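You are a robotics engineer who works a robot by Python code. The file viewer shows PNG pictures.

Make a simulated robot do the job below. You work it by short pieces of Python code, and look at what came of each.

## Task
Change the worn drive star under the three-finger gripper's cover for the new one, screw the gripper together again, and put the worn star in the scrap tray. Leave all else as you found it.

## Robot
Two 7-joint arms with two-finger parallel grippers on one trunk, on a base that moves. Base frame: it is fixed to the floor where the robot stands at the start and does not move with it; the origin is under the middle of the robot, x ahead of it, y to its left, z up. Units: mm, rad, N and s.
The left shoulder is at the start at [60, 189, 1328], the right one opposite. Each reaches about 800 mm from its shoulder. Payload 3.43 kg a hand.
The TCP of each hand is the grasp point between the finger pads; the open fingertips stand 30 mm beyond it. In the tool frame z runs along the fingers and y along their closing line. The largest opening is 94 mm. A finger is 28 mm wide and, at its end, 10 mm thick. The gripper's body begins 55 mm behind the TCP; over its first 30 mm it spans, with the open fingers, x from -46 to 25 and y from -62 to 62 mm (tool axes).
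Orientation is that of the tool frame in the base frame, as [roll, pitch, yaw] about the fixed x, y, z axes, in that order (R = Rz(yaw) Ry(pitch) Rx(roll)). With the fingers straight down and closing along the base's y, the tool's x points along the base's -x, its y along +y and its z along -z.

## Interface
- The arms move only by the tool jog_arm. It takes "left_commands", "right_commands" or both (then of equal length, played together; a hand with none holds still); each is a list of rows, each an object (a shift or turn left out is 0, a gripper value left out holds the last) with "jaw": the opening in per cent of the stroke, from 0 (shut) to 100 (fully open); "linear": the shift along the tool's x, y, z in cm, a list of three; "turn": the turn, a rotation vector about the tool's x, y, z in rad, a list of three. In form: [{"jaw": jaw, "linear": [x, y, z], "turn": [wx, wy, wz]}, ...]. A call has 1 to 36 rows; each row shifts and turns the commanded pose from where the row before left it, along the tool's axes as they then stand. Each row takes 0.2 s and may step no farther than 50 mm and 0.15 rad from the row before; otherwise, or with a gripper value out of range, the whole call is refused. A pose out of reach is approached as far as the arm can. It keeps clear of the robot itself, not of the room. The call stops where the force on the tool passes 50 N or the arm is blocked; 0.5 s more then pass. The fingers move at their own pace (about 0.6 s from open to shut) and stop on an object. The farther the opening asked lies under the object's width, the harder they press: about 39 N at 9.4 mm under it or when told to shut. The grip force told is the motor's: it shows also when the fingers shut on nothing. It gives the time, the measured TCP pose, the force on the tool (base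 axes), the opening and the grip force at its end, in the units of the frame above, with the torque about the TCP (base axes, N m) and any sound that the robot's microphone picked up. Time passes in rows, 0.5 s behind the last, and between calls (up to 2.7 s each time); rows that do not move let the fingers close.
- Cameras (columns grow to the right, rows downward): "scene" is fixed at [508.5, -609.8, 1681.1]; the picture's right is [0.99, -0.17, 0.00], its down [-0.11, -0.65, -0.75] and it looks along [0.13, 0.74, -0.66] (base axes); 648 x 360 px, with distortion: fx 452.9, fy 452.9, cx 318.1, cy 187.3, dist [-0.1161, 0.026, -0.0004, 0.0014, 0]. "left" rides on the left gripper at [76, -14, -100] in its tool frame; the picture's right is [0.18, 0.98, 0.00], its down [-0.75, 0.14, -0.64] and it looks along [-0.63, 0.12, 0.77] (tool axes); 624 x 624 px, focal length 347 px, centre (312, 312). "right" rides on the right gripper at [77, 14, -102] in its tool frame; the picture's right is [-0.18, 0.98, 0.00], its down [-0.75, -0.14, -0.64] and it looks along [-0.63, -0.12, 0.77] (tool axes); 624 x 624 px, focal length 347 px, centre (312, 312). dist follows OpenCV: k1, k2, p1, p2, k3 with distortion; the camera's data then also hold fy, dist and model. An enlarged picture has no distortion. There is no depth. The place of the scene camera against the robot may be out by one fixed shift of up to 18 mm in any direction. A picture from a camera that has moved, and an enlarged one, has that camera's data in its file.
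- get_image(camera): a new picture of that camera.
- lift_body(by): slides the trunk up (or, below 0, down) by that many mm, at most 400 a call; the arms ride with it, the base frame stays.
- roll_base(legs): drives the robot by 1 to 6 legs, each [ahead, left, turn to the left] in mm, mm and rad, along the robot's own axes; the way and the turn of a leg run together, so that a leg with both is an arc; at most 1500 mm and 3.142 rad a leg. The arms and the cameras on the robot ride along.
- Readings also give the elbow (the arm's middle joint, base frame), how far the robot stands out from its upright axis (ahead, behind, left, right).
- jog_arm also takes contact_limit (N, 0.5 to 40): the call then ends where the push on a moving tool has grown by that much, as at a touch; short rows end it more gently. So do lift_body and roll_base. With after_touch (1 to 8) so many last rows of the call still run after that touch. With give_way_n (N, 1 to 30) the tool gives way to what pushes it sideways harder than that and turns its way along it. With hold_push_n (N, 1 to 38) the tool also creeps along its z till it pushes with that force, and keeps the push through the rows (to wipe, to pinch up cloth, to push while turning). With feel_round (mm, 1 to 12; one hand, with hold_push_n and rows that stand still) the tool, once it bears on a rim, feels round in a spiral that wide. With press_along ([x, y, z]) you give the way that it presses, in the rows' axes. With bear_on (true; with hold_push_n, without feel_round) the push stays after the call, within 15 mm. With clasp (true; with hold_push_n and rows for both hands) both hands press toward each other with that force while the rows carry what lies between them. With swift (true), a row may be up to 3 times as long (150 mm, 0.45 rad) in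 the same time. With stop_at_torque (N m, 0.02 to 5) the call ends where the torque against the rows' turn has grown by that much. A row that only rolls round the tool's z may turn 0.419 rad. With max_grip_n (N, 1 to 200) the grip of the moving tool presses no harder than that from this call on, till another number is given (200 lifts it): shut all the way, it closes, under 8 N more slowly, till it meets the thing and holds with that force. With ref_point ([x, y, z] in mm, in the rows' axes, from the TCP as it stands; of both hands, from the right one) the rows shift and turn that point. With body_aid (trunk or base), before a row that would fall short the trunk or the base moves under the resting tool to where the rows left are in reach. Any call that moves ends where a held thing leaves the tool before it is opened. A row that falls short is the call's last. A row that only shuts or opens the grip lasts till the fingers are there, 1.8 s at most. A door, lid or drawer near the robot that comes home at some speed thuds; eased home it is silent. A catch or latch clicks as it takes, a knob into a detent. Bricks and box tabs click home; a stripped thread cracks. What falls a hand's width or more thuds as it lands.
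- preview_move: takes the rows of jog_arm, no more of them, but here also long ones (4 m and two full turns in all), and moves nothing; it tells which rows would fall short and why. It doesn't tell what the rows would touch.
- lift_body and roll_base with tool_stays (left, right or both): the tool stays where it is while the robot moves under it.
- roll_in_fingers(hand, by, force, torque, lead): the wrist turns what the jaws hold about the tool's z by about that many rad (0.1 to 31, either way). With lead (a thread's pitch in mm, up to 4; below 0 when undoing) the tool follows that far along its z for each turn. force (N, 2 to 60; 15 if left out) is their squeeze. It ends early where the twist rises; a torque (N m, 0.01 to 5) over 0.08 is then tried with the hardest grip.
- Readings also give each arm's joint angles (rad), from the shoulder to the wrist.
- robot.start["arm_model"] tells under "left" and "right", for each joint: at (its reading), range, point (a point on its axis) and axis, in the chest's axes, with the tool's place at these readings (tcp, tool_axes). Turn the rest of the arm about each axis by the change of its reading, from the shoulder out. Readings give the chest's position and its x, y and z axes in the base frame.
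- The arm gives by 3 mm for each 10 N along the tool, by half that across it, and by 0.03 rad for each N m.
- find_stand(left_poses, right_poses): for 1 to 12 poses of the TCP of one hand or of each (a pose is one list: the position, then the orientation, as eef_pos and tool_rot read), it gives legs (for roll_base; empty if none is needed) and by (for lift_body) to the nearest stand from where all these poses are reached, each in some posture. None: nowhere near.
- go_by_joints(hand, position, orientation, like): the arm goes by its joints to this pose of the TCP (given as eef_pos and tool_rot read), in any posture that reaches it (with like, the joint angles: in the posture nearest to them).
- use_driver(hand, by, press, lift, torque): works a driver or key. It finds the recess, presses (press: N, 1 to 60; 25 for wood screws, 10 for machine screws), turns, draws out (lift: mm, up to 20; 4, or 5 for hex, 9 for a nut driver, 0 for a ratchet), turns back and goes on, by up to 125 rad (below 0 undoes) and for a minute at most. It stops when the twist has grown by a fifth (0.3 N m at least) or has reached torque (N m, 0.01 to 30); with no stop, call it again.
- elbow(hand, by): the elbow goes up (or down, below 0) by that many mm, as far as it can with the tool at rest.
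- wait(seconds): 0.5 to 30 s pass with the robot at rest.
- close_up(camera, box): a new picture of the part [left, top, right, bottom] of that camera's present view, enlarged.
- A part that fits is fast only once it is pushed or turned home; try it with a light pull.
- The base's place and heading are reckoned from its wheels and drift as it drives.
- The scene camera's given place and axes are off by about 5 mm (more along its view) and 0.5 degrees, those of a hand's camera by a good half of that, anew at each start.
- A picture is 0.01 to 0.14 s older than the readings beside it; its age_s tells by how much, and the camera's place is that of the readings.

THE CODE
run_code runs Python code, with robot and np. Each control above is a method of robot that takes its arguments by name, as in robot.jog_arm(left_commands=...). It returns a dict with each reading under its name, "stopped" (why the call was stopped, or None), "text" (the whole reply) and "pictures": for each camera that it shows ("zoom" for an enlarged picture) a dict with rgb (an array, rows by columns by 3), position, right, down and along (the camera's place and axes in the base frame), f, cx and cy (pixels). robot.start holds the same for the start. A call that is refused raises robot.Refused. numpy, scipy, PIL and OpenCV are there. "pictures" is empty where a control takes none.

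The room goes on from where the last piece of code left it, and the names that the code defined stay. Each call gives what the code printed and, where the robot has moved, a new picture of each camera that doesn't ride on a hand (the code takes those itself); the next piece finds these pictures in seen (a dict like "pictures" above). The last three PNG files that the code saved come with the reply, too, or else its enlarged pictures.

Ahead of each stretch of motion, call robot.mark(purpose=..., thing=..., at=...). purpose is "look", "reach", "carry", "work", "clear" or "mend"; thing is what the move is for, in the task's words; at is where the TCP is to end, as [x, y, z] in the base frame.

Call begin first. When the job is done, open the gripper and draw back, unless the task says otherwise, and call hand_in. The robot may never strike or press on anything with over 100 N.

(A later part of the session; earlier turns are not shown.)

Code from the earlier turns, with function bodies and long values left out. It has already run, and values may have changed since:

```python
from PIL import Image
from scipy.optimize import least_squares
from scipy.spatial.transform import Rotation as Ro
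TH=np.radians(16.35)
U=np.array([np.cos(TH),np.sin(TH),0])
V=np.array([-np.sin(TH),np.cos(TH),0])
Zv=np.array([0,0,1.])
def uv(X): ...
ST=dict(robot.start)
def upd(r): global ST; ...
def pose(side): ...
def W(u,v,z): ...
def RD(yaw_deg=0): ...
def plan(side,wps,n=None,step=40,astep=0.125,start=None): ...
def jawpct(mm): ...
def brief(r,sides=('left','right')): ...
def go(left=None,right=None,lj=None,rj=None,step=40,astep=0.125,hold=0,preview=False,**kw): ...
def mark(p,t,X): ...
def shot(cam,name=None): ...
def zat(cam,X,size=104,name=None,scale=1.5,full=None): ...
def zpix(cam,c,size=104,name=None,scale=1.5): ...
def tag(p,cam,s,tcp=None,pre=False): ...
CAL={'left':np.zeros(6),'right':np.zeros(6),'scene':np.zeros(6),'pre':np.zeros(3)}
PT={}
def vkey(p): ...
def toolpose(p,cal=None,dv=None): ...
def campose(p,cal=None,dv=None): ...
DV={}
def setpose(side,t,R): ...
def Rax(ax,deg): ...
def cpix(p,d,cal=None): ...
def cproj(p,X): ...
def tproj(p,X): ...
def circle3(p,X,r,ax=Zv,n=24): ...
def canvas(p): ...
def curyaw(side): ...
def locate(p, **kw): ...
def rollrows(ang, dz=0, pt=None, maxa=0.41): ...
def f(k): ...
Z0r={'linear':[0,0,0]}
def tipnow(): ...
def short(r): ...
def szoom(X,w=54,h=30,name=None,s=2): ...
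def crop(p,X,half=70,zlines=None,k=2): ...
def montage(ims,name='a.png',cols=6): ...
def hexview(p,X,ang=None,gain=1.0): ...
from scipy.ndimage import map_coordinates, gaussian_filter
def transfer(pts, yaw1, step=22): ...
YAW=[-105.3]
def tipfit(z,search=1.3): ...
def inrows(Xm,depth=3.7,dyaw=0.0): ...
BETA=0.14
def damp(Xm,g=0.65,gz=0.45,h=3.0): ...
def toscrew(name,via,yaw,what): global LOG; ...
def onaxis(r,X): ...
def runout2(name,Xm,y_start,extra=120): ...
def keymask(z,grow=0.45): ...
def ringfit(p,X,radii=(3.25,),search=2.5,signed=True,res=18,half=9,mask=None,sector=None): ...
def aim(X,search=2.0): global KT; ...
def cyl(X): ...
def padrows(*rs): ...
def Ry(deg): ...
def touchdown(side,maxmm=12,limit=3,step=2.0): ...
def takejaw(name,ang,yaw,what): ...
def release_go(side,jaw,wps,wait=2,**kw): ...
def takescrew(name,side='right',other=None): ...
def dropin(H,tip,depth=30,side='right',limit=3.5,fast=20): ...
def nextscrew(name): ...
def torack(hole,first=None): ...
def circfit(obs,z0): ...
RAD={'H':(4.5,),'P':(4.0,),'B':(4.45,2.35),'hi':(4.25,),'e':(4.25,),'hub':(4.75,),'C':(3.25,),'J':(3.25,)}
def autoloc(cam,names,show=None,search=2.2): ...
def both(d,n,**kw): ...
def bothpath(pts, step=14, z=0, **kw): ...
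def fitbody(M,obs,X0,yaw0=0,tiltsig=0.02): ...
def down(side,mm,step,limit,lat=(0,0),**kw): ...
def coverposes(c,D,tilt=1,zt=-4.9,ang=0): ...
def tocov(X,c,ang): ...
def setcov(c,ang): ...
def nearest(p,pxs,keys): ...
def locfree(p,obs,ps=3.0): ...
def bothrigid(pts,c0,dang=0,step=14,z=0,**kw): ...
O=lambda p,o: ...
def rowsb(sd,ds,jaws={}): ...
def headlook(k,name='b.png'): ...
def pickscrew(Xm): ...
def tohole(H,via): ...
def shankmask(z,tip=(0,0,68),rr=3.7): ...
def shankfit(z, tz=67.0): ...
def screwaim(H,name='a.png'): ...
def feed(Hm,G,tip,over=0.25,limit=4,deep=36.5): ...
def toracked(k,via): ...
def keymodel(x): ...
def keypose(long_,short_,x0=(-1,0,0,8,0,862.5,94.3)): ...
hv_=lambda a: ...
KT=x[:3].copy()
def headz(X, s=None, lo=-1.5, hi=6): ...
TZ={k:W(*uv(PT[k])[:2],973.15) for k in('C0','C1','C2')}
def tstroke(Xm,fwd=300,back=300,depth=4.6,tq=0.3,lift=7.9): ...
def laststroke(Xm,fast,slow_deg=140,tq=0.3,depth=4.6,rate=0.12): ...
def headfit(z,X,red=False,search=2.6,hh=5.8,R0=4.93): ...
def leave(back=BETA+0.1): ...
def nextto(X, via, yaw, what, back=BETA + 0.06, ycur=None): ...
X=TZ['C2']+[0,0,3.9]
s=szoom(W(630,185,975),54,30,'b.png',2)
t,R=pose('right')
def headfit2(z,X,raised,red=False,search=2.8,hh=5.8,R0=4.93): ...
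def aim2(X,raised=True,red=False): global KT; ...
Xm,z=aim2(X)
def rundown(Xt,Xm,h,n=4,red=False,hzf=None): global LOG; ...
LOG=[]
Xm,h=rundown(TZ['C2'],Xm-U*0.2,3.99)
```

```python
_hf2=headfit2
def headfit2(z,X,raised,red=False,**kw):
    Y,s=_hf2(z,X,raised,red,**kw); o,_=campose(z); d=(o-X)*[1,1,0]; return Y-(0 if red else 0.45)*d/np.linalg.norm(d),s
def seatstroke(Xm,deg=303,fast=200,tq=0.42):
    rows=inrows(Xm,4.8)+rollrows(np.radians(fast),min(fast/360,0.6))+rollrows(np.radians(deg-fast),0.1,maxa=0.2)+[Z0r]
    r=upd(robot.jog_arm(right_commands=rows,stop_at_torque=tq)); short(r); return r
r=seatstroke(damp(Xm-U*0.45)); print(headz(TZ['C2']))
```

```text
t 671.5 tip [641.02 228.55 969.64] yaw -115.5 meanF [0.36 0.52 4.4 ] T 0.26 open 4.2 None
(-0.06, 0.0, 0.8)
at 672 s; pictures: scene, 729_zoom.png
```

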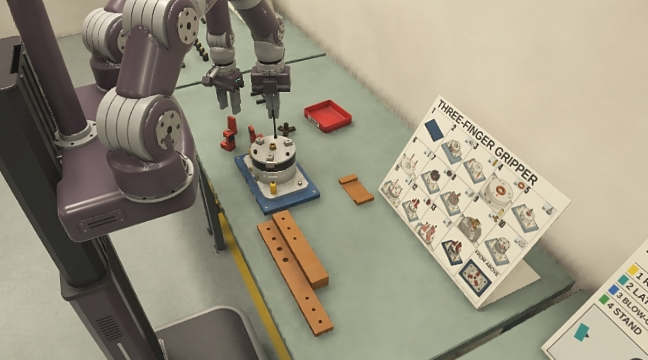

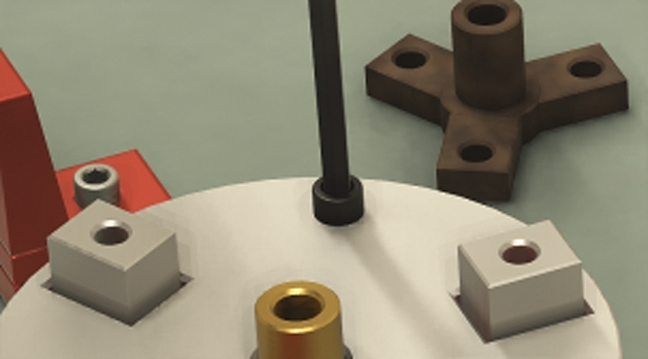

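```python
def lastbite(Xt,T,red=False,target=0.49,slope=0.0036):
    global LOG
    more=max(0,(target-T)/slope); back=120 if more>42 else 60
    rows=[{'linear':[0,0,-0.1],'turn':[0,0,-BETA-0.1*T]},{'linear':[0,0,-0.69]},Z0r]+rollrows(-np.radians(back))+[Z0r,Z0r]
    r=upd(robot.jog_arm(right_commands=rows)); short(r)
    LOG=[]; Xm,z=aim2(Xt,raised=False,red=red)
    rows=inrows(damp(Xm,0.8),4.8)+rollrows(np.radians(min(more,back-5)+11),0,maxa=0.13)+[Z0r]
    r=upd(robot.jog_arm(right_commands=rows,stop_at_torque=0.5)); short(r)
    print([l for l in r['text'].split('\n') if 'right_w' in l or 'sound' in l or 'crack' in l]); montage(LOG,'a.png'); return r
r=lastbite(TZ['C2'],0.26); print(headz(TZ['C2']))
```

```text
t 673.8 tip [642.36 227.39 976.34] yaw 13.6 meanF [-0.21  0.16 -0.08] T 0.03 open 4.1 None
  aim: head [0.65 0.58] sc 1.2 tip off [-0.12 -0.    3.02] KT [ 1.18  0.2  99.75] sk 0.49
t 680.3 tip [642.03 229.32 969.95] yaw -60.6 meanF [-0.5   0.77  5.3 ] T 0.37 open 4.3 None
['right_wrist_torque: [-0.15, 0.09, 0.37]']
(-0.06, 0.0, 0.8)
at 680 s; pictures: scene, a.png
```

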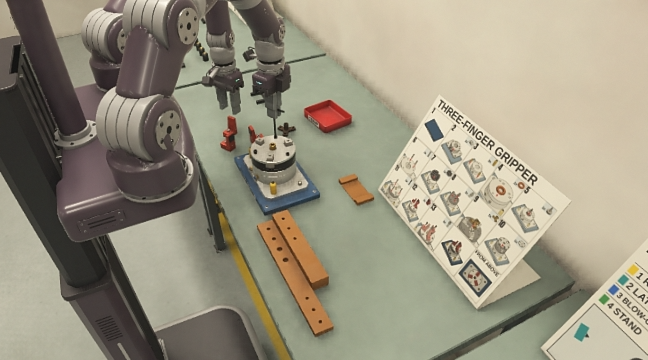

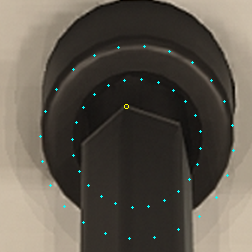

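```python
r=upd(robot.jog_arm(right_commands=rollrows(np.radians(36),0,maxa=0.05),stop_at_torque=0.12)); short(r)
print([l for l in r['text'].split('\n') if 'right_w' in l or 'sound' in l or 'crack' in l or 'stop' in l])
```

```text
t 683.1 tip [641.59 229.34 969.95] yaw -72.9 meanF [-0.81  2.22  0.  ] T 0.23 open 4.3 stopped in row 6 (right hand): the torque grew by the amount asked; the commanded pose is now the measured one
['right_wrist_torque: [0.01, 0.09, 0.23]', 'stopped in row 6 (right hand): the torque grew by the amount asked; the commanded pose is now the measured one']
at 683 s; pictures: scene
```

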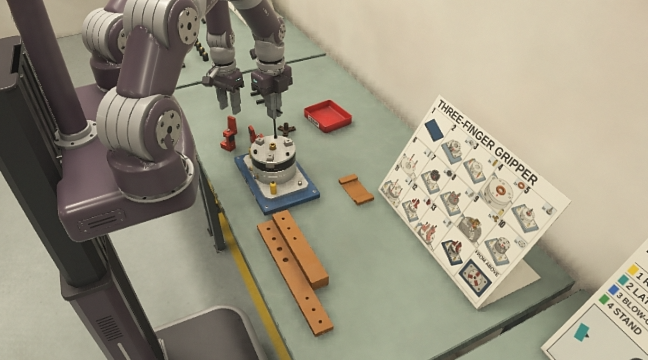

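```python
X=TZ['C0']+[0,0,3.9]
r=nextto(X,[W(630,221,987),W(585,195,988)],192,'cover screw',back=BETA+0.02)
LOG=[]; Xm,z=aim2(X); montage(LOG+[hexview(z,Xm)],'a.png'); print(headz(TZ['C0']),headz(TZ['C2']))
```

```text
t 686.6 tip [568.19 184.62 981.64] yaw -168.6 meanF [-0.05  0.23 -0.12] T -0.04 open 4.3 None
  aim: head [-0.07 -0.35] sc 1.02 tip off [-1.37 -0.67  5.02] KT [ 0.38  0.1  99.75] sk 0.5
(3.87, 0.0, 0.76) (-0.06, 0.0, 0.76)
at 687 s; pictures: scene, a.png
```

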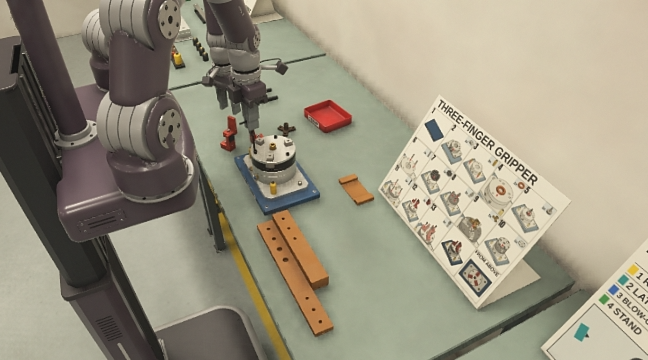

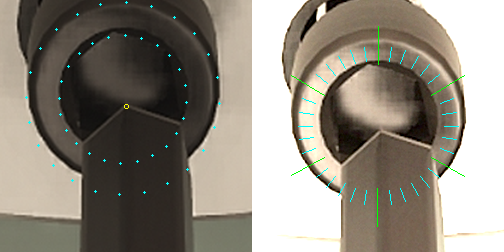

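```python
LOG=[]; Xm,h=rundown(TZ['C0'],Xm,3.87)
if abs(h-0.52)<0.25:
    r=seatstroke(damp(Xm)); print(headz(TZ['C0']))
```

```text
t 696.0 tip [568.02 186.92 978.95] yaw -168.7 meanF [ 0.68 -0.51  0.6 ] T 0.01 open 4.3 None
   h expected 3.04 seen (3.09, 0.05, 0.74)
  aim: head [-0.37  0.42] sc 0.86 tip off [-0.09  1.32  2.82] KT [ 0.38 -0.1  99.75] sk 0.52
t 703.8 tip [567.9  185.23 978.15] yaw -168.6 meanF [-0.4 -0.3  0. ] T 0.0 open 4.3 None
   h expected 2.26 seen (2.25, 0.05, 0.76)
  aim: head [-0.55 -0.22] sc 0.97 tip off [0.06 0.04 2.53] KT [ 0.48 -0.05 99.75] sk 0.5
t 711.5 tip [569.3  186.36 976.65] yaw -168.6 meanF [-0.09 -1.02 -0.9 ] T -0.01 open 4.3 None
   h expected 1.42 seen (1.44, 0.05, 0.78)
  aim: head [0.35 0.43] sc 0.97 tip off [-0.15  0.03  1.99] KT [ 0.48 -0.05 99.75] sk 0.47
t 718.9 tip [570.05 185.25 975.55] yaw -168.4 meanF [0.59 0.24 0.  ] T 0.01 open 4.3 None
   h expected 0.61 seen (0.57, 0.05, 0.77)
  aim: head [ 0.95 -0.47] sc 1.0 tip off [0.38 0.46 1.99] KT [ 0.53 -0.05 99.75] sk 0.52
t 723.6 tip [568.78 186.3  968.75] yaw -111.0 meanF [-0.47  1.6   4.6 ] T 0.27 open 4.4 None
(-0.03, 0.05, 0.8)
at 724 s; pictures: scene, a.png
```

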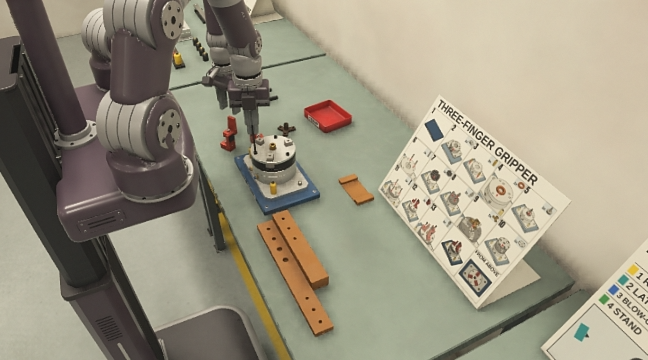

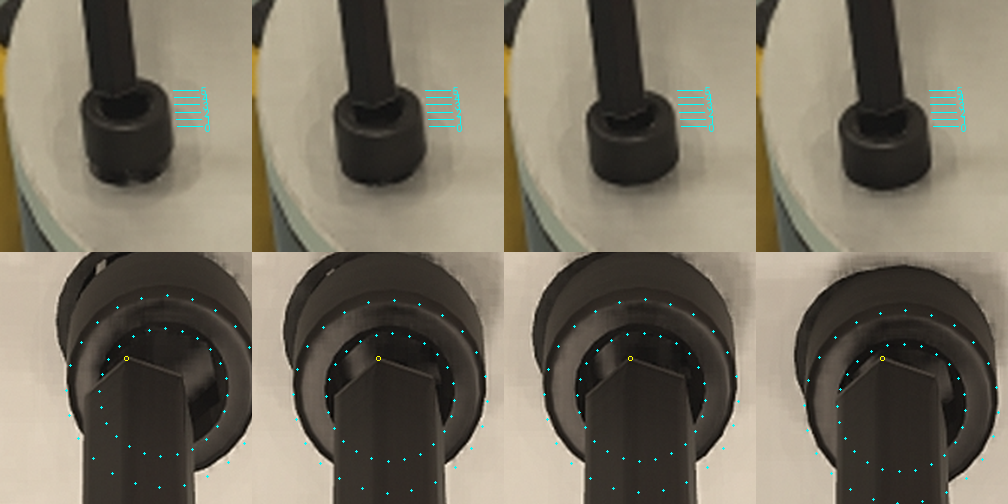

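```python
r=lastbite(TZ['C0'],0.27,slope=0.0028); print(headz(TZ['C0']))
L60=shot('left','b.png'); tag(L60,'left',1)
```

```text
t 725.8 tip [568.01 186.47 976.05] yaw 18.1 meanF [-0.36 -0.32 -0.46] T -0.01 open 4.2 None
  aim: head [0.65 0.67] sc 0.98 tip off [-1.38  0.48  3.64] KT [ 0.78  0.25 99.75] sk 0.52
t 729.6 tip [568.74 186.03 969.65] yaw -70.3 meanF [-0.88 -0.16  4.2 ] T 0.49 open 4.7 None
['right_wrist_torque: [-0.26, 0.09, 0.49]']
(-0.06, 0.05, 0.76)
at 730 s; pictures: scene, a.png, b.png
```

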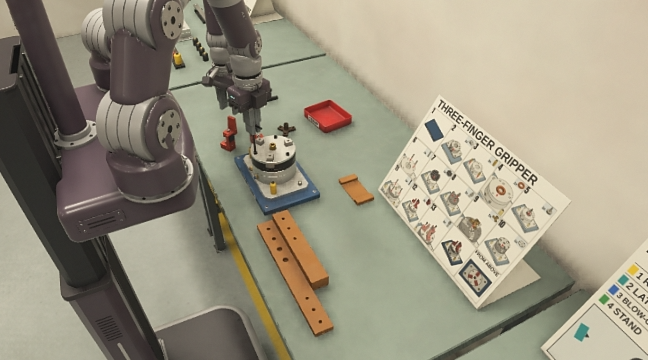

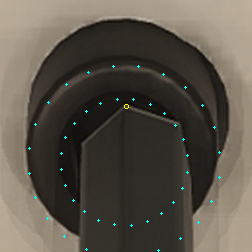

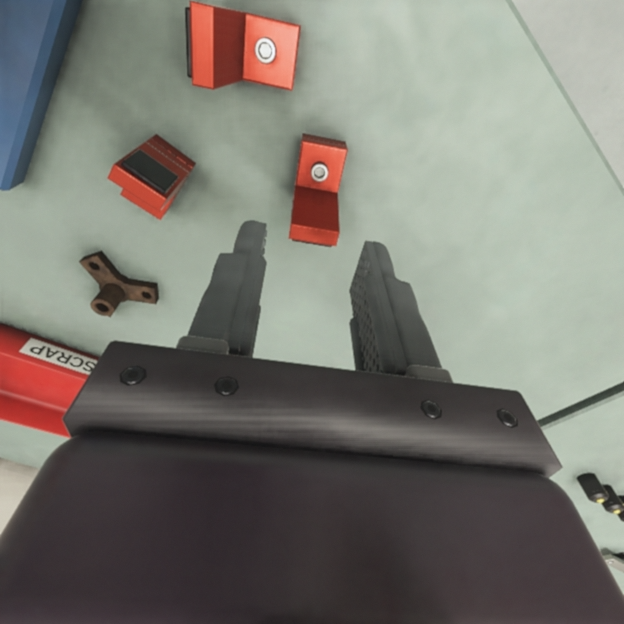

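```python
p,R=pose('right'); back=BETA+0.08; y=curyaw('right')
first=leave(back); setpose('right',p-R[:,2]*6.5,R@Ro.from_rotvec([0,0,-back]).as_matrix()); YAW[0]=y+np.degrees(back)
rows=first+transfer([W(568.5,185,984),W(570,160,996),W(590,40,1005),W(610,-70,1005)],185,step=26)
mark('clear','hex key',W(610,-70,1105))
r=upd(robot.jog_arm(right_commands=rows+[Z0r],swift=True)); short(r); brief(r,['left'])
L61=zpix('left',(316,190),140,'a.png',1.5); S61=szoom(W(570,420,890),72,40,'b.png',2); S61g=szoom(W(617,185,975),63,35,'c.png',2)
print({k:headz(TZ[k]) for k in TZ})
```

```text
t 734.5 tip [ 603.71  -74.28 1004.1 ] yaw -176.4 meanF [-0.76 -0.09  0.4 ] T 0.03 open 4.2 None
left uvz [580.87 452.48 976.4 ] z-axis [0.001, -0.004, -1.0] yaw 29.98 open 41.9 grip 0.1 F [-0.73  0.01 -0.3 ] T [0.038, -0.011, 0.04]
t 734.5 stopped None ["right joints allow a turn about the tool's z of: [6.109, 0.0]"]
{'C0': (-0.06, 0.05, 0.82), 'C1': (-0.18, -0.1, 0.84), 'C2': (-0.15, 0.0, 0.77)}
at 734 s; pictures: scene, a.png, b.png, c.png
```

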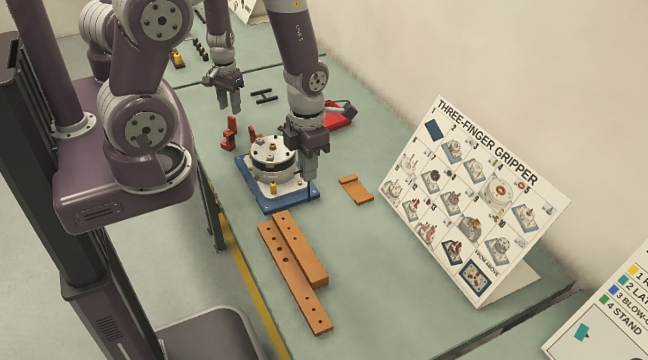

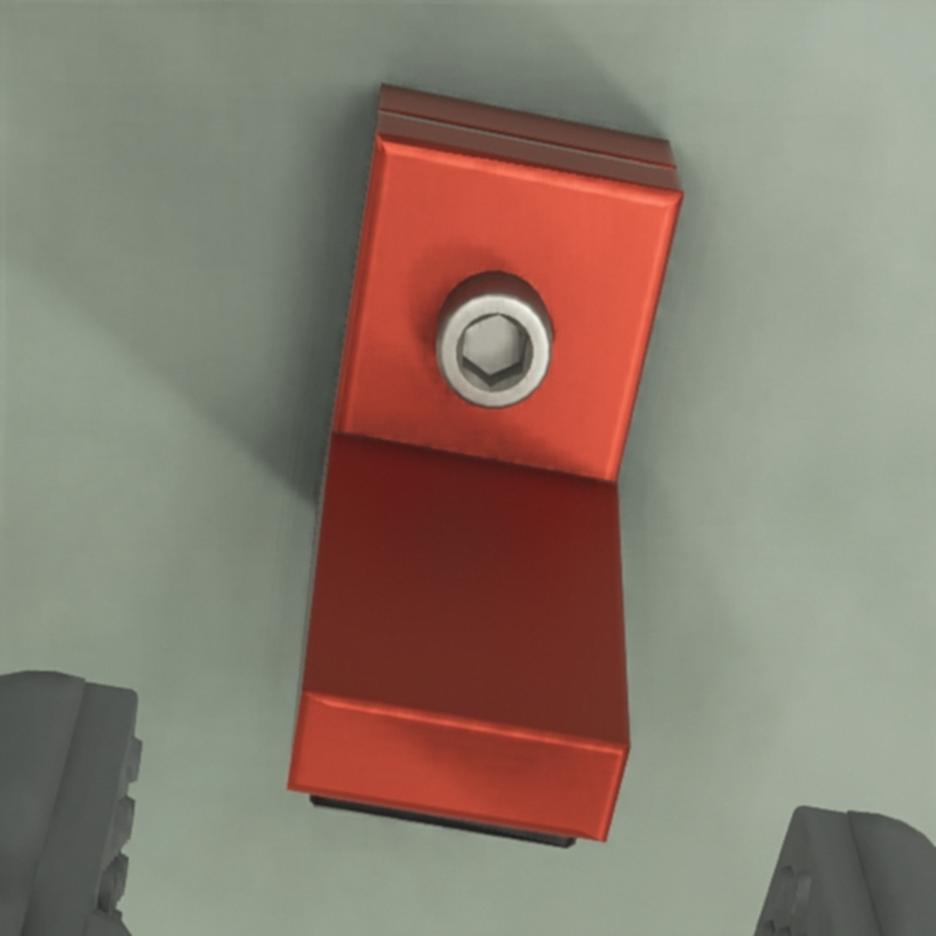

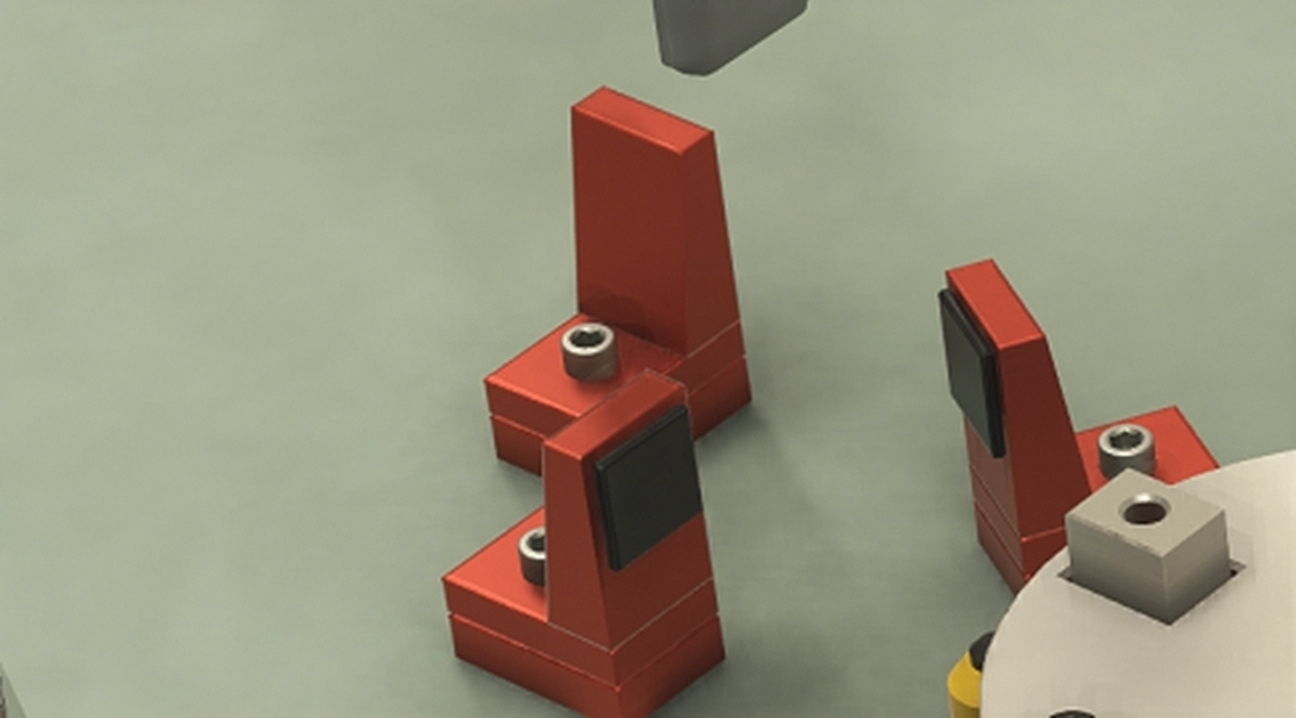

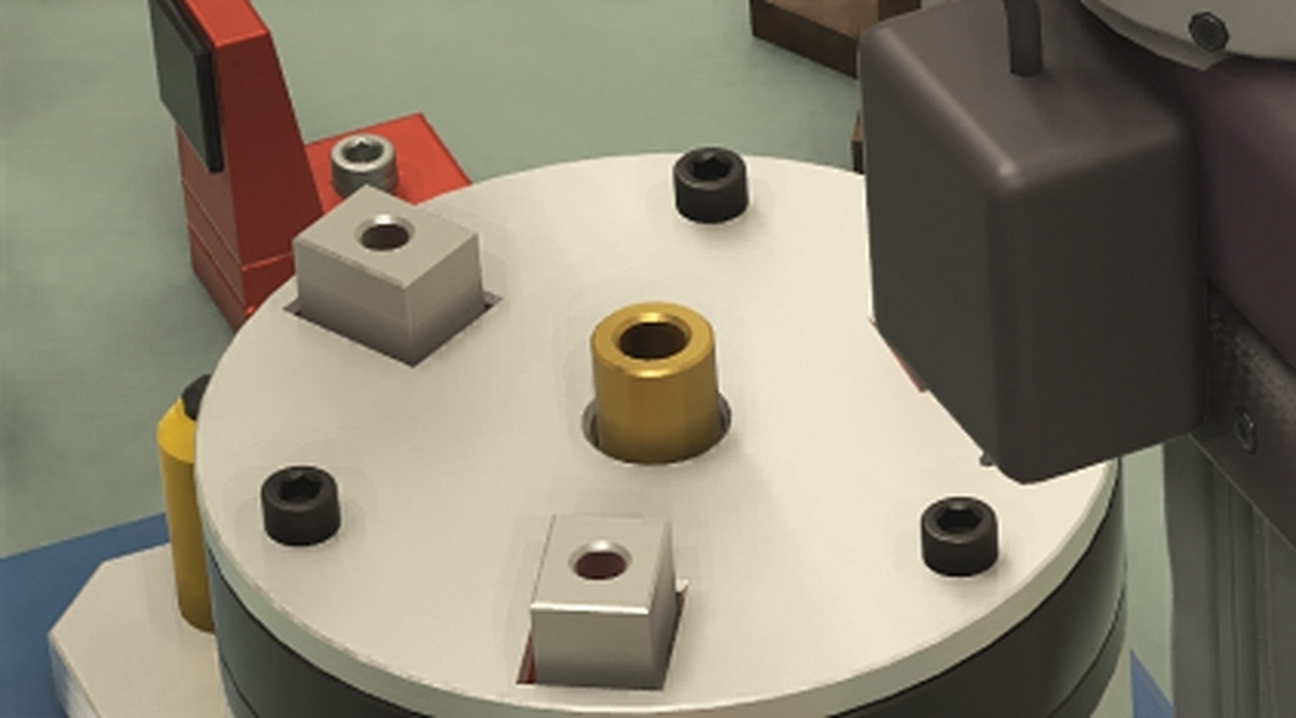

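```python
def jawmodel(q):
    w,xo,xi,xc,xt,hb,ht,hs=q; M={'s':np.array([0,0,hs])}
    for n,sg in(('p',1),('m',-1)):
        M['bo'+n]=np.array([xo,sg*w,0]); M['bi'+n]=np.array([xi,sg*w,0]); M['po'+n]=np.array([xo,sg*w,hb]); M['cr'+n]=np.array([xc,sg*w,hb]); M['to'+n]=np.array([xt,sg*w,ht]); M['ti'+n]=np.array([xi,sg*w,ht])
    return M
o2L={'bop':(381,83),'bom':(669,141),'pop':(376,137),'pom':(684,192),'crp':(331,433),'crm':(617,484),'top':(303,691),'tom':(630,745),'tip':(288,789),'tim':(607,842),'s':(494,350)}
o2S={'tim':(604,86),'tip':(714,130),'top':(682,153),'tom':(571,106),'pom':(484,379),'bom':(497,460),'bip':(752,400),'s':(588,338),'crm':(580,314)}
o1S={'tim':(684,384),'tom':(646,368),'tip':(581,458),'top':(544,440),'pop':(442,578),'bop':(457,657),'bim':(725,657),'crp':(548,620)}
o0S={'tip':(946,270),'top':(993,259),'tom':(1044,335),'tim':(998,346),'s':(1126,438),'pop':(1176,406)}
def f(x):
    M=jawmodel(x[:8]); out=[]; dv=x[18:24]
    for j,(o_,p_) in enumerate(((o2S,S61),(o1S,S61),(o0S,S61))):
        c=W(x[8+3*j],x[9+3*j],x[17]); R=Rax(Zv,np.degrees(TH)+x[10+3*j])
        for k,px in o_.items(): out+=list((cproj(p_,c+R@M[k])-px)/1.5)
        if j==0:
            o,Rc=campose(L61,CAL,dv)
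            for k,px in o2L.items(): out+=list((cpix(L61,Rc.T@(c+R@M[k]-o))-px)/2)
    return np.r_[out,dv[:3]/0.6,dv[3:]/0.002,(x[17]-861)/0.5]
s=least_squares(f,np.r_[12.8,14,-25,-10,-18,15.7,55.5,21.7,562,442,210,536,392,120,642,375,0,861,np.zeros(6)],loss='soft_l1')
print(s.x[:8],s.x[8:18],uv(s.x[18:21]),np.abs(s.fun).max()); JM=jawmodel(s.x[:8]); DV[vkey(L61)]=s.x[18:24]
JB={n:(W(s.x[8+3*j],s.x[9+3*j],s.x[17]),s.x[10+3*j]) for j,n in enumerate(('J2','J1','J0'))}; print(s.fun.round(1))
```

```text
[ 12.87  13.62 -25.05 -11.05 -16.62  17.17  57.36  22.73] [563.24 443.61 210.54 539.1  389.01 120.65 638.74 374.22   0.51 860.79] [ 0.25 -0.57 -0.49] 3.175565824497596
[-0.5 -0.4 -0.1  0.3 -0.3 -0.2 -0.1  0.9  0.6 -0.2  0.8 -1.2  0.1  0.2 -0.3  0.8 -0.4 -1.  -0.2  0.3 -0.9 -0.5  0.3 -1.4 -0.6  0.9  0.6 -0.4 -0.4 -0.4 -0.1
  0.1  0.2  0.3 -0.   0.1 -0.3 -0.7  3.2  1.7  0.3 -0.5  0.3 -0.6 -0.1 -0.1 -0.9  0.9 -0.1 -0.9 -0.7 -0.   0.1  0.1  1.3  3.1 -0.4  0.  -0.7 -0.8  0.3  0.1
 -0.4  1.1  0.8 -0.1  0.3 -0.2  0.7 -0.8 -0.8 -0.4 -0.2  0.  -0.4]
at 734 s; pictures: none, as the robot has not moved
```

```python
def jawgrip(n,yaw):
    c,a=JB[n]; return c+W(-20*np.cos(np.radians(a)),-20*np.sin(np.radians(a)),0)+[0,0,63.6],RD(a-180*round((a-yaw)/180))
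setpose('left',*toolpose(L61))
g_,Rg=jawgrip('J2',30); print(uv(g_))
mark('reach','jaw',g_)
rows=plan('left',[(g_,Rg)],step=18); rows[0]['jaw']=jawpct(37)
r=upd(robot.jog_arm(left_commands=rows+[{'jaw':0}]+[Z0r]*3,max_grip_n=20)); brief(r,['left'])
def postpose(ang,yaw,z):
    P_=PT[{0:'P0',120:'P1',-120:'P2'}[ang]]; return W(*uv(P_)[:2],z)-20*W(np.cos(np.radians(ang)),np.sin(np.radians(ang)),0),RD(yaw)
if 23<r['left_opening']<27:
    hv,Rh=postpose(-120,60,1047); mark('carry','jaw',hv-[0,0,12]); lp=pose('left')[0]
    r=go(left=[(lp+[0,0,55],None),(W(588,385,1040),RD(38)),(W(602,230,1060),RD(56)),(hv+[0,0,8]+V*12,Rh),(hv,Rh)],step=32,hold=2)
    L62=zpix('left',(312,240),220,'a.png',1.5); S62=szoom(PT['P2']+[0,0,12],54,30,'b.png',2)
```

```text
[580.47 453.77 924.39]
left uvz [580.9  454.03 925.6 ] z-axis [-0.005, -0.001, -1.0] yaw 30.38 open 25.3 grip 18.9 F [ 1.34 -0.39  0.2 ] T [-0.028, -0.023, 0.04]
t 737.1 stopped None ['left_mean force: [-0.37, -0.36, 0.03]', 'right_mean force: [-0.04, 0.03, -0.32]', "left joints allow a turn about the tool's z of: [5.76, -5.76]"]
left uvz [ 594.29  291.49 1053.2 ] z-axis [0.006, 0.005, -1.0] yaw 49.12 open 25.3 grip 19.1 F [-0.75  0.64 -0.6 ] T [-0.033, -0.042, 0.02]
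t 739.5 stopped None ["left hand out of reach, approached as far as the arm can: row 9 (row 9: the arm can't take that pose from this posture; short by 8.0 mm and 0.017 rad)", "left joints allow a turn about the tool's z of: [6.283, -4.887]"]
at 740 s; pictures: scene, a.png, b.png
```

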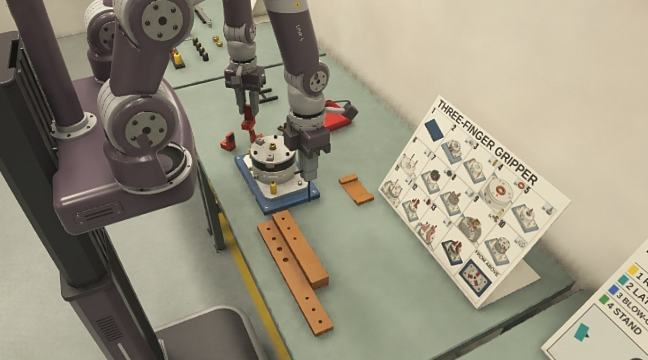

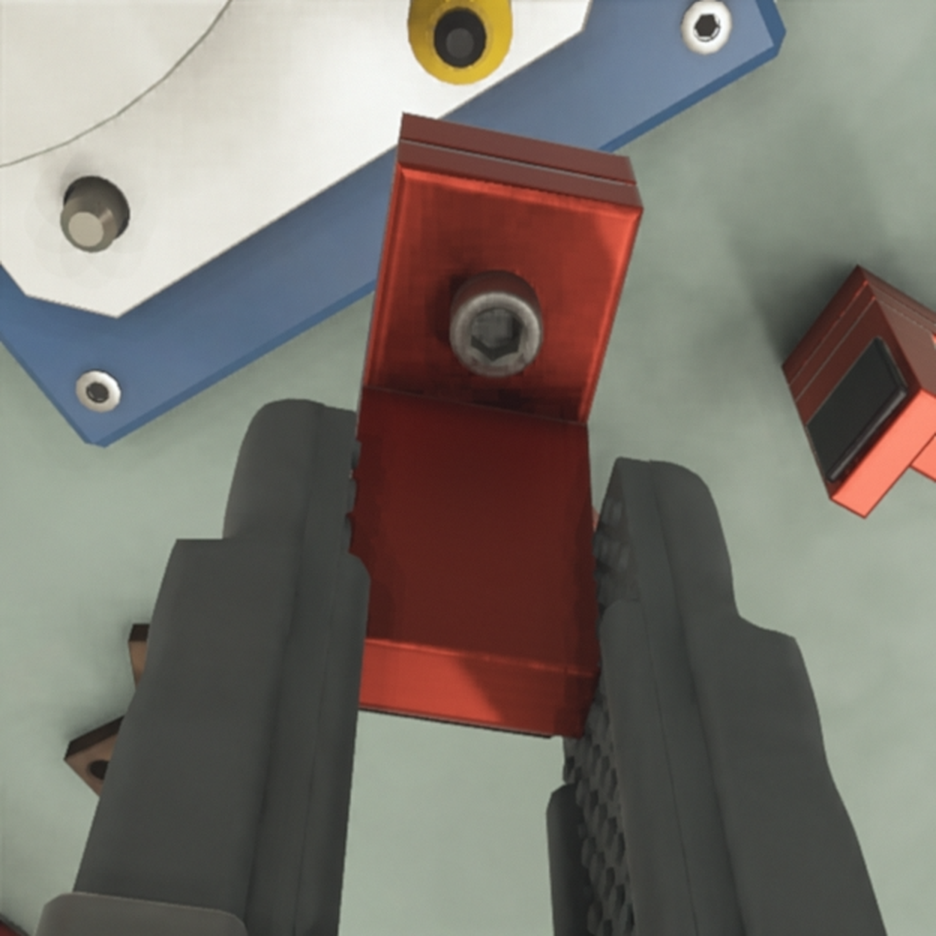

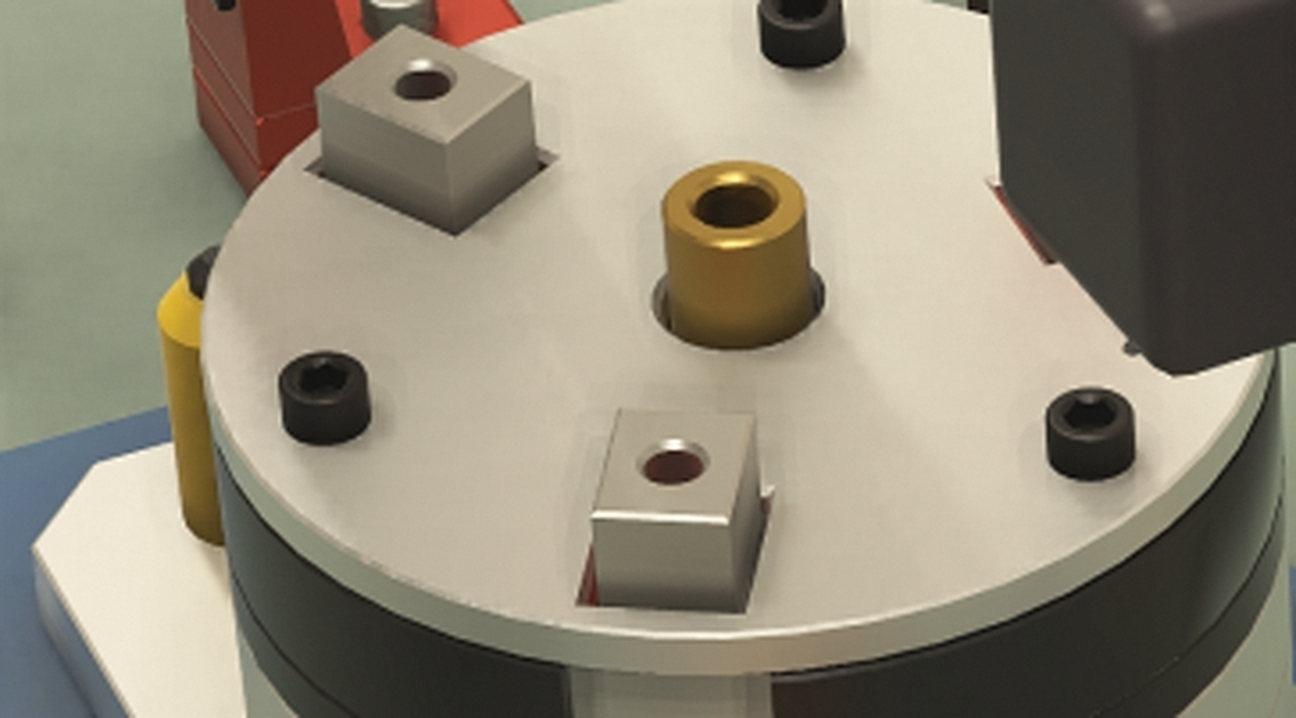

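```python
print(ST['left_joint angles'],ST['right_joint angles'],uv(np.array(ST['left_elbow'])),uv(np.array(ST['right_elbow'])))
print([j['range'] for j in robot.start['arm_model']['left']['joints']] if 'joints' in robot.start['arm_model']['left'] else robot.start['arm_model']['left'].keys())
wl=[(W(602,230,1060),RD(56)),(hv+[0,0,8]+V*12,Rh),(hv,Rh)]
go(left=wl,step=28,preview=True)
```

```text
[0.009, 0.824, -0.106, 2.419, 0.827, -0.007, 0.019] [-0.082, 0.367, 0.424, 2.094, -0.112, 0.269, -3.011] [ 553.99  290.18 1532.6 ] [ 499.16  -73.28 1559.  ]
dict_keys(['at', 'range', 'point', 'axis', 'slides', 'tcp', 'tool_axes'])
7 rows: left hand would fall short: row 1 (row 1: the arm can't take that pose from this posture; short by 6.0 mm and 0.017 rad; another posture of the arm reaches the last pose; with body_aid the robot looks for a place from which the rows are in reach)
at 740 s; pictures: scene
```

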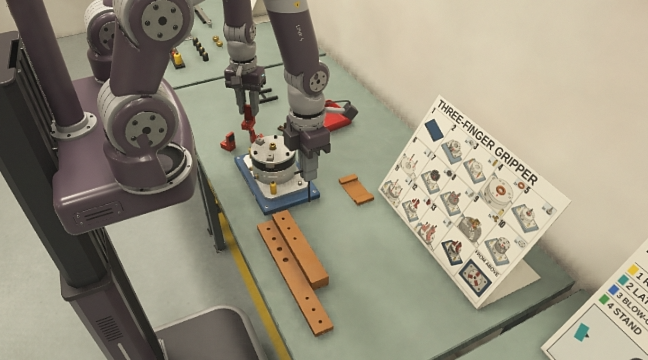

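```python
print(robot.start['arm_model']['left']['range']); print(ST['chest position'],ST['trunk travel left (down, up)'])
p,R=pose('left')
for nm,d in(('+u',U*15),('-u',-U*15),('+v',V*15),('-v',-V*15),('up',Zv*15),('dn',-Zv*10)):
    print(nm,robot.preview_move(left_commands=[{'linear':[float(x) for x in R.T@d/10]}])['text'][:140])
```

```text
[[-2.25147, 2.25147], [-0.31416, 2.70526], [-0.45379, 1.65806], [0.03491, 2.56563], [-2.86234, 2.86234], [-2.00713, 0.95993], [-3.00197, 3.00197]]
[212.5, 164.8, 1327.3] [-899.0, 91.0]
+u left hand would fall short: row 1 (row 1: the arm can't take that pose from this posture; short by 14.0 mm and 0.0 rad; another posture of t
-u every row is in reach
+v every row is in reach
-v every row is in reach
up left hand would fall short: row 1 (row 1: the arm can't take that pose from this posture; short by 13.0 mm and 0.0 rad; another posture of t
dn every row is in reach
at 740 s; pictures: scene
```

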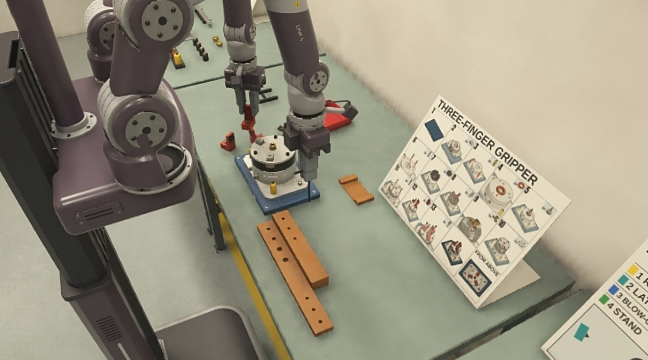

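```python
for wl in ([(W(594,250,1052),RD(53)),(W(603,182,1051),Rh),(hv,Rh)],
           [(W(590,250,1052),RD(53)),(W(598,182,1051),Rh),(hv,Rh)],
           [(W(585,240,1051),RD(53)),(W(594,176,1050),Rh),(hv,Rh)]):
    go(left=wl+[(hv-[0,0,13],Rh)],step=25,preview=True)
```

```text
8 rows: every row is in reach
8 rows: every row is in reach
8 rows: left hand would fall short: row 5 (row 5: the arm can't take that pose from this posture; short by 22.0 mm and 0.035 rad; another posture of the arm reaches the last pose; with body_aid the robot looks for a place from which the rows are in reach)
at 740 s; pictures: scene
```

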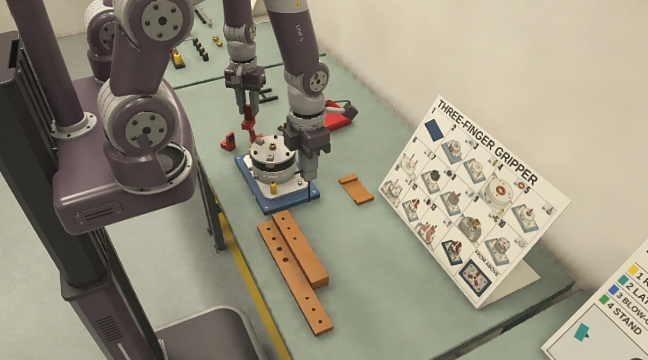

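```python
def jawinhand(p,obs,inner=False,x0=20.):
    R0=np.array([[1,0,0],[0,-1,0],[0,0,-1.]]) if not inner else np.array([[-1,0,0],[0,1,0],[0,0,-1.]])
    def f(x):
        R=Ro.from_rotvec(x[3:]).as_matrix()@R0; out=[]
        for k,px in obs.items(): out+=list((tproj(p,x[:3]+R@JM[k])-px)/1.5)
        return out+[x[3]/0.004,x[4]/0.01,x[5]/0.006]
    s=least_squares(f,np.r_[-x0 if inner else x0,0,64,0,0,0],loss='soft_l1'); print('jaw in tool',s.x[:3],np.degrees(s.x[3:]),'res',np.abs(s.fun[:-3]).max().round(1))
    return s.x[:3],Ro.from_rotvec(s.x[3:]).as_matrix()@R0
JT,JR=jawinhand(L62,{'bop':(402,112),'bom':(628,156),'pop':(397,167),'pom':(643,208),'s':(495,333),'crp':(363,387),'crm':(588,425)})
if JT[2]<66:
    hv=hv+[0,0,JT[2]-64]
    r=go(left=[(W(594,250,1052.5),RD(53)),(W(603,182,1051.5),Rh),(hv,Rh)],step=25,hold=2)
    L63=zpix('left',(312,220),220,'a.png',1.5); S63=szoom(PT['P2']+[0,0,12],54,30,'b.png',2); print(ST['left_joint angles'])
```

```text
jaw in tool [19.94 -0.08 63.52] [ 0.02 -0.   -0.26] res 2.9
left uvz [ 605.27  164.46 1048.3 ] z-axis [0.0, -0.001, -1.0] yaw 59.72 open 25.3 grip 19.4 F [-1.07 -0.1  -0.6 ] T [-0.012, -0.007, 0.0]
t 742.2 stopped None ['left_mean force: [0.16, -0.21, -0.78]', 'right_mean force: [0.13, -0.11, -0.46]', "left joints allow a turn about the tool's z of: [4.538, -1.571]"]
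[-0.389, 0.923, -0.195, 2.313, 0.009, 0.099, 1.421]
at 742 s; pictures: scene, a.png, b.png
```

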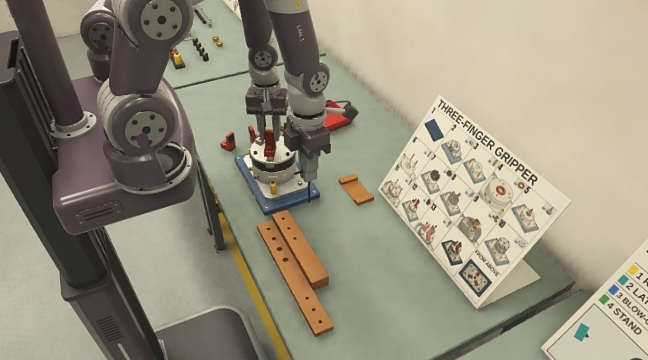

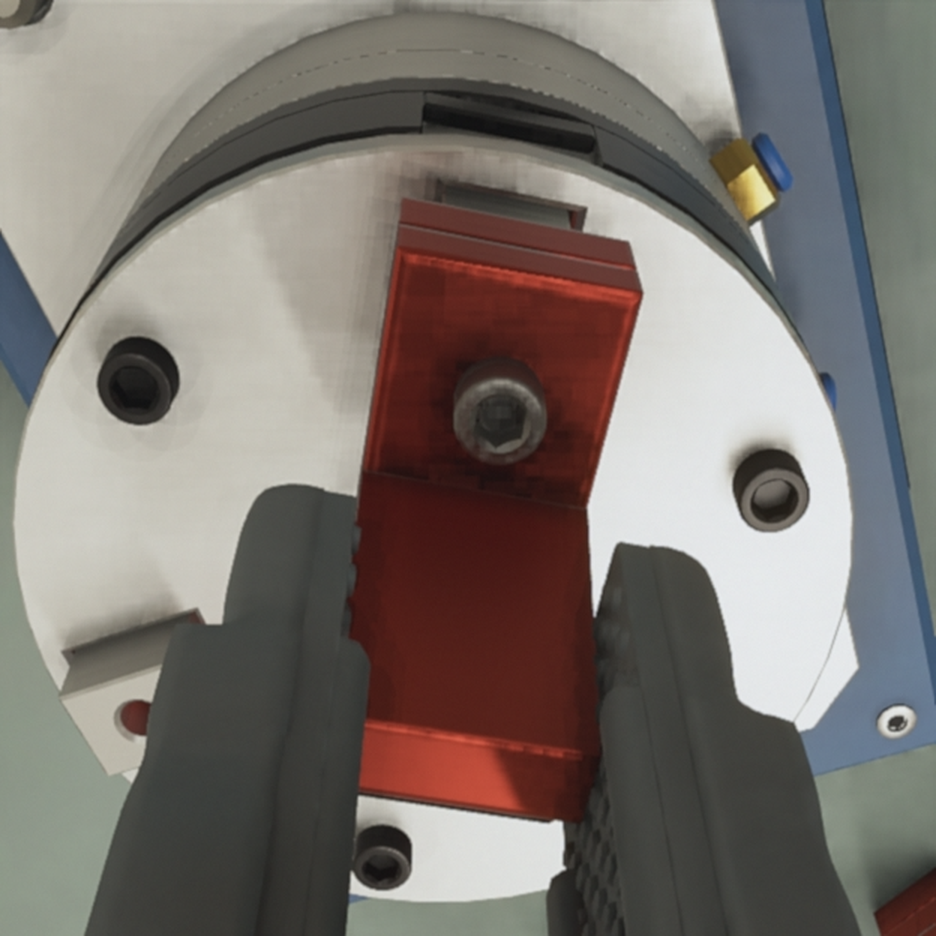

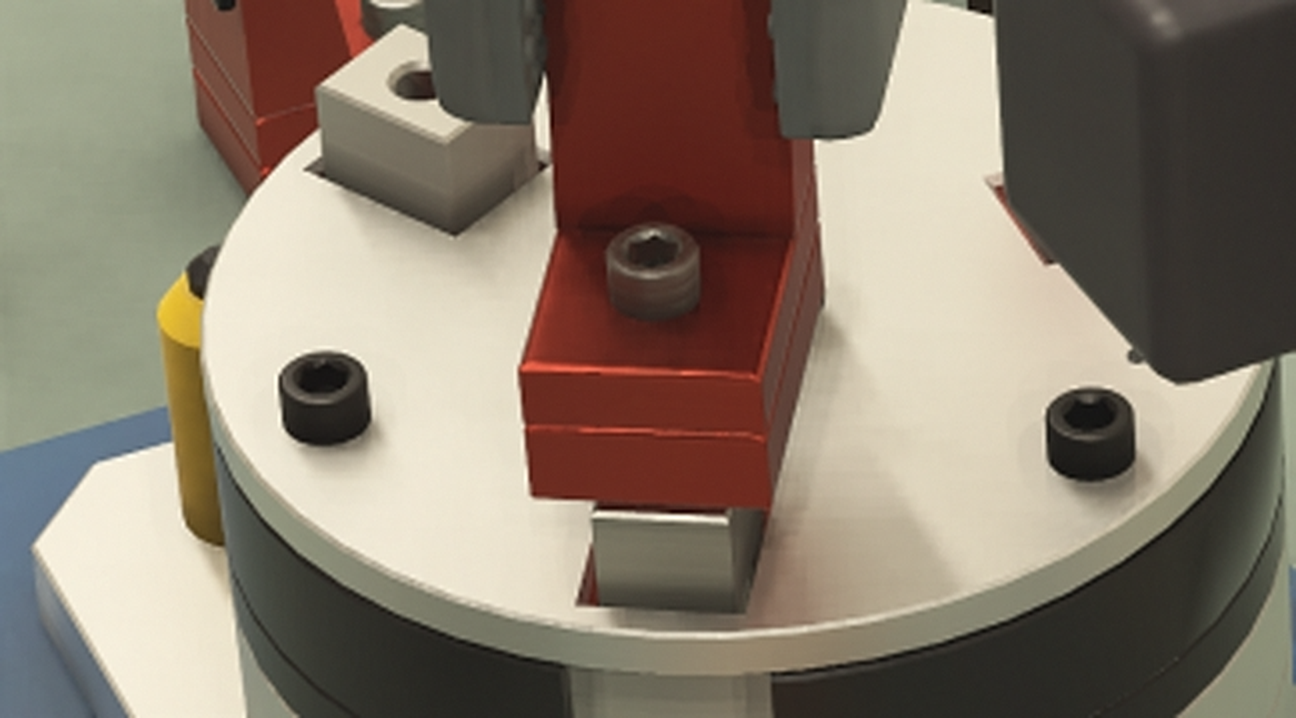

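```python
for k in TZ: PT[k+'t']=TZ[k]-[0,0,0.05]
RAD['Ct']=(3.25,)
def jawoff(Pk,ang,JT,JR):
    t,R=pose('left'); c=t+R@JT; Rw=R@JR; a=np.degrees(np.arctan2(Rw[:,0]@V,Rw[:,0]@U)); d=uv(c-PT[Pk])
    print('jaw bottom centre off post',d,'angle',round(a,2),'tilt',np.degrees(uv(Rw[:,2])[:2])); return c,Rw
z=L63
locate(z,C1t=np.array((136,389)),C0t=np.array((771,498)),C2t=np.array((383,862)),Bnl=np.array((897,722)),P0=np.array((135,718))); setpose('left',*toolpose(z))
JT,JR=jawinhand(L63,{'bop':(402,198),'bom':(628,242),'pop':(397,253),'pom':(643,294),'s':(499,420),'crp':(363,472),'crm':(588,510)})
c,Rw=jawoff('P2',-120,JT,JR)
im,d=canvas(S63)
for k,v in JM.items():
    q=cproj(S63,c+Rw@v); d.ellipse([q[0]-2,q[1]-2,q[0]+2,q[1]+2],fill='cyan')
Rp=Rax(Zv,np.degrees(TH)-120)
for sx in(-1,1):
    for sy in(-1,1): q=cproj(S63,PT['P2']+Rp@[9.7*sx,7.6*sy,0]); d.ellipse([q[0]-2,q[1]-2,q[0]+2,q[1]+2],fill='lime')
im.crop((450,150,950,680)).resize((1000,1060),Image.LANCZOS).save('a.png')
```

```text
locate dv [-0.62  1.24  0.07] res 4.38
jaw in tool [19.8  -0.01 63.73] [ 0.1   0.09 -0.28] res 2.6
jaw bottom centre off post [0.64 2.05 5.09] angle -120.01 tilt [-0.12  0.17]
at 742 s; pictures: a.png
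```

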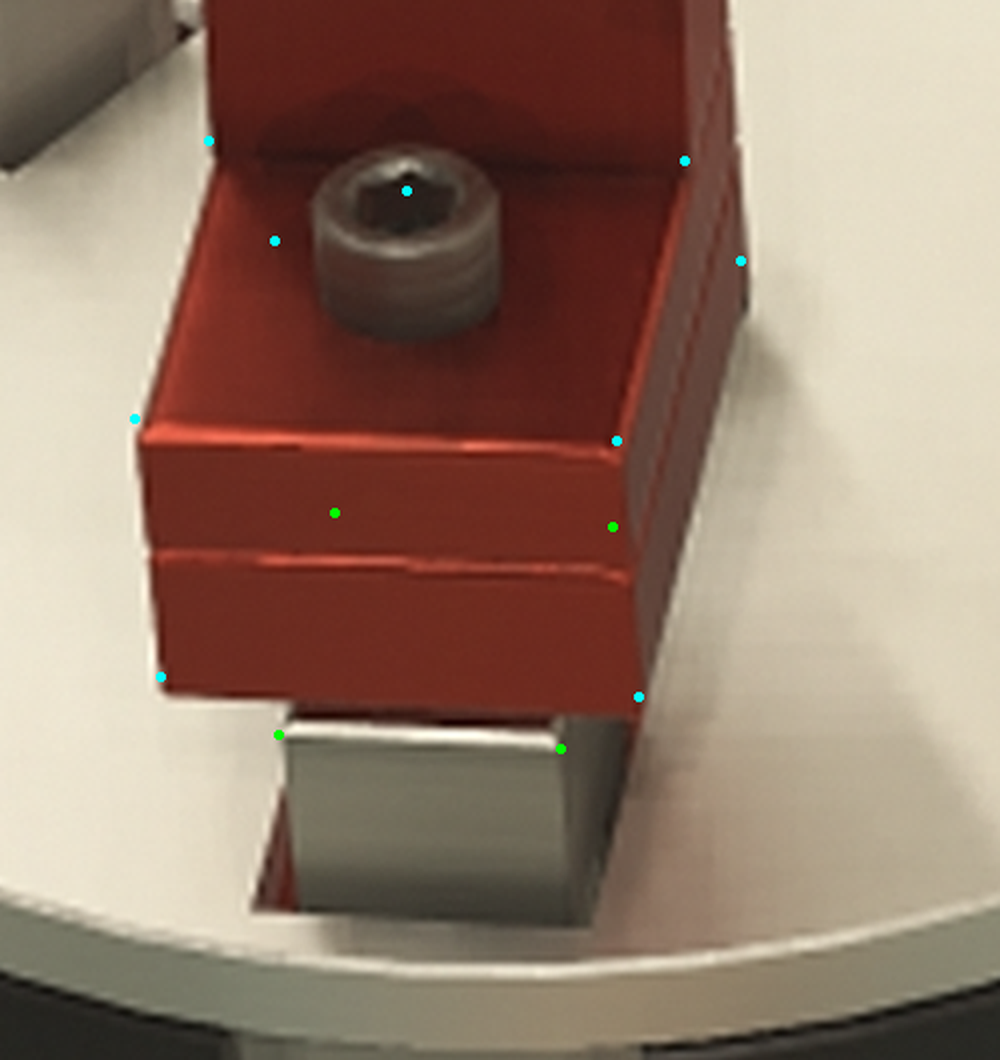

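```python
setpose('left',*L63['tcp'])
RAD['C0t']=RAD['C1t']=RAD['C2t']=(3.25,)
t,R=autoloc('left',['C0t','C1t','C2t','Bnl','Bnr'],show='a.png',search=2.8)
print({k:cproj(L63,PT[k]).round(0).tolist() for k in('C1t','C0t','C2t','Bnl','P0')})
c,Rw=jawoff('P2',-120,JT,JR)
oS={'pom':(520,367),'pop':(762,378),'bom':(531,496),'bop':(771,507),'s':(653,249),'crm':(557,230),'crp':(792,237),'bip':(825,304)}
print({k:(cproj(S63,c+Rw@JM[k])-px).round(1).tolist() for k,px in oS.items()})
```

```text
left autoloc dv [-0.93  0.48  0.68] res [0.68 0.65 0.18 0.42 0.7 ]
{'C1t': [136.0, 396.0], 'C0t': [769.0, 501.0], 'C2t': [383.0, 870.0], 'Bnl': [895.0, 724.0], 'P0': [143.0, 724.0]}
jaw bottom centre off post [0.1  1.15 5.77] angle -120.31 tilt [0.01 0.34]
{'pom': [-5.7, -7.5], 'pop': [-5.9, -7.0], 'bom': [-3.7, -7.7], 'bop': [-4.4, -7.1], 's': [-1.2, -3.2], 'crm': [-4.0, -9.2], 'crp': [-1.1, -5.0], 'bip': [-5.1, -21.2]}
at 742 s; pictures: a.png
```

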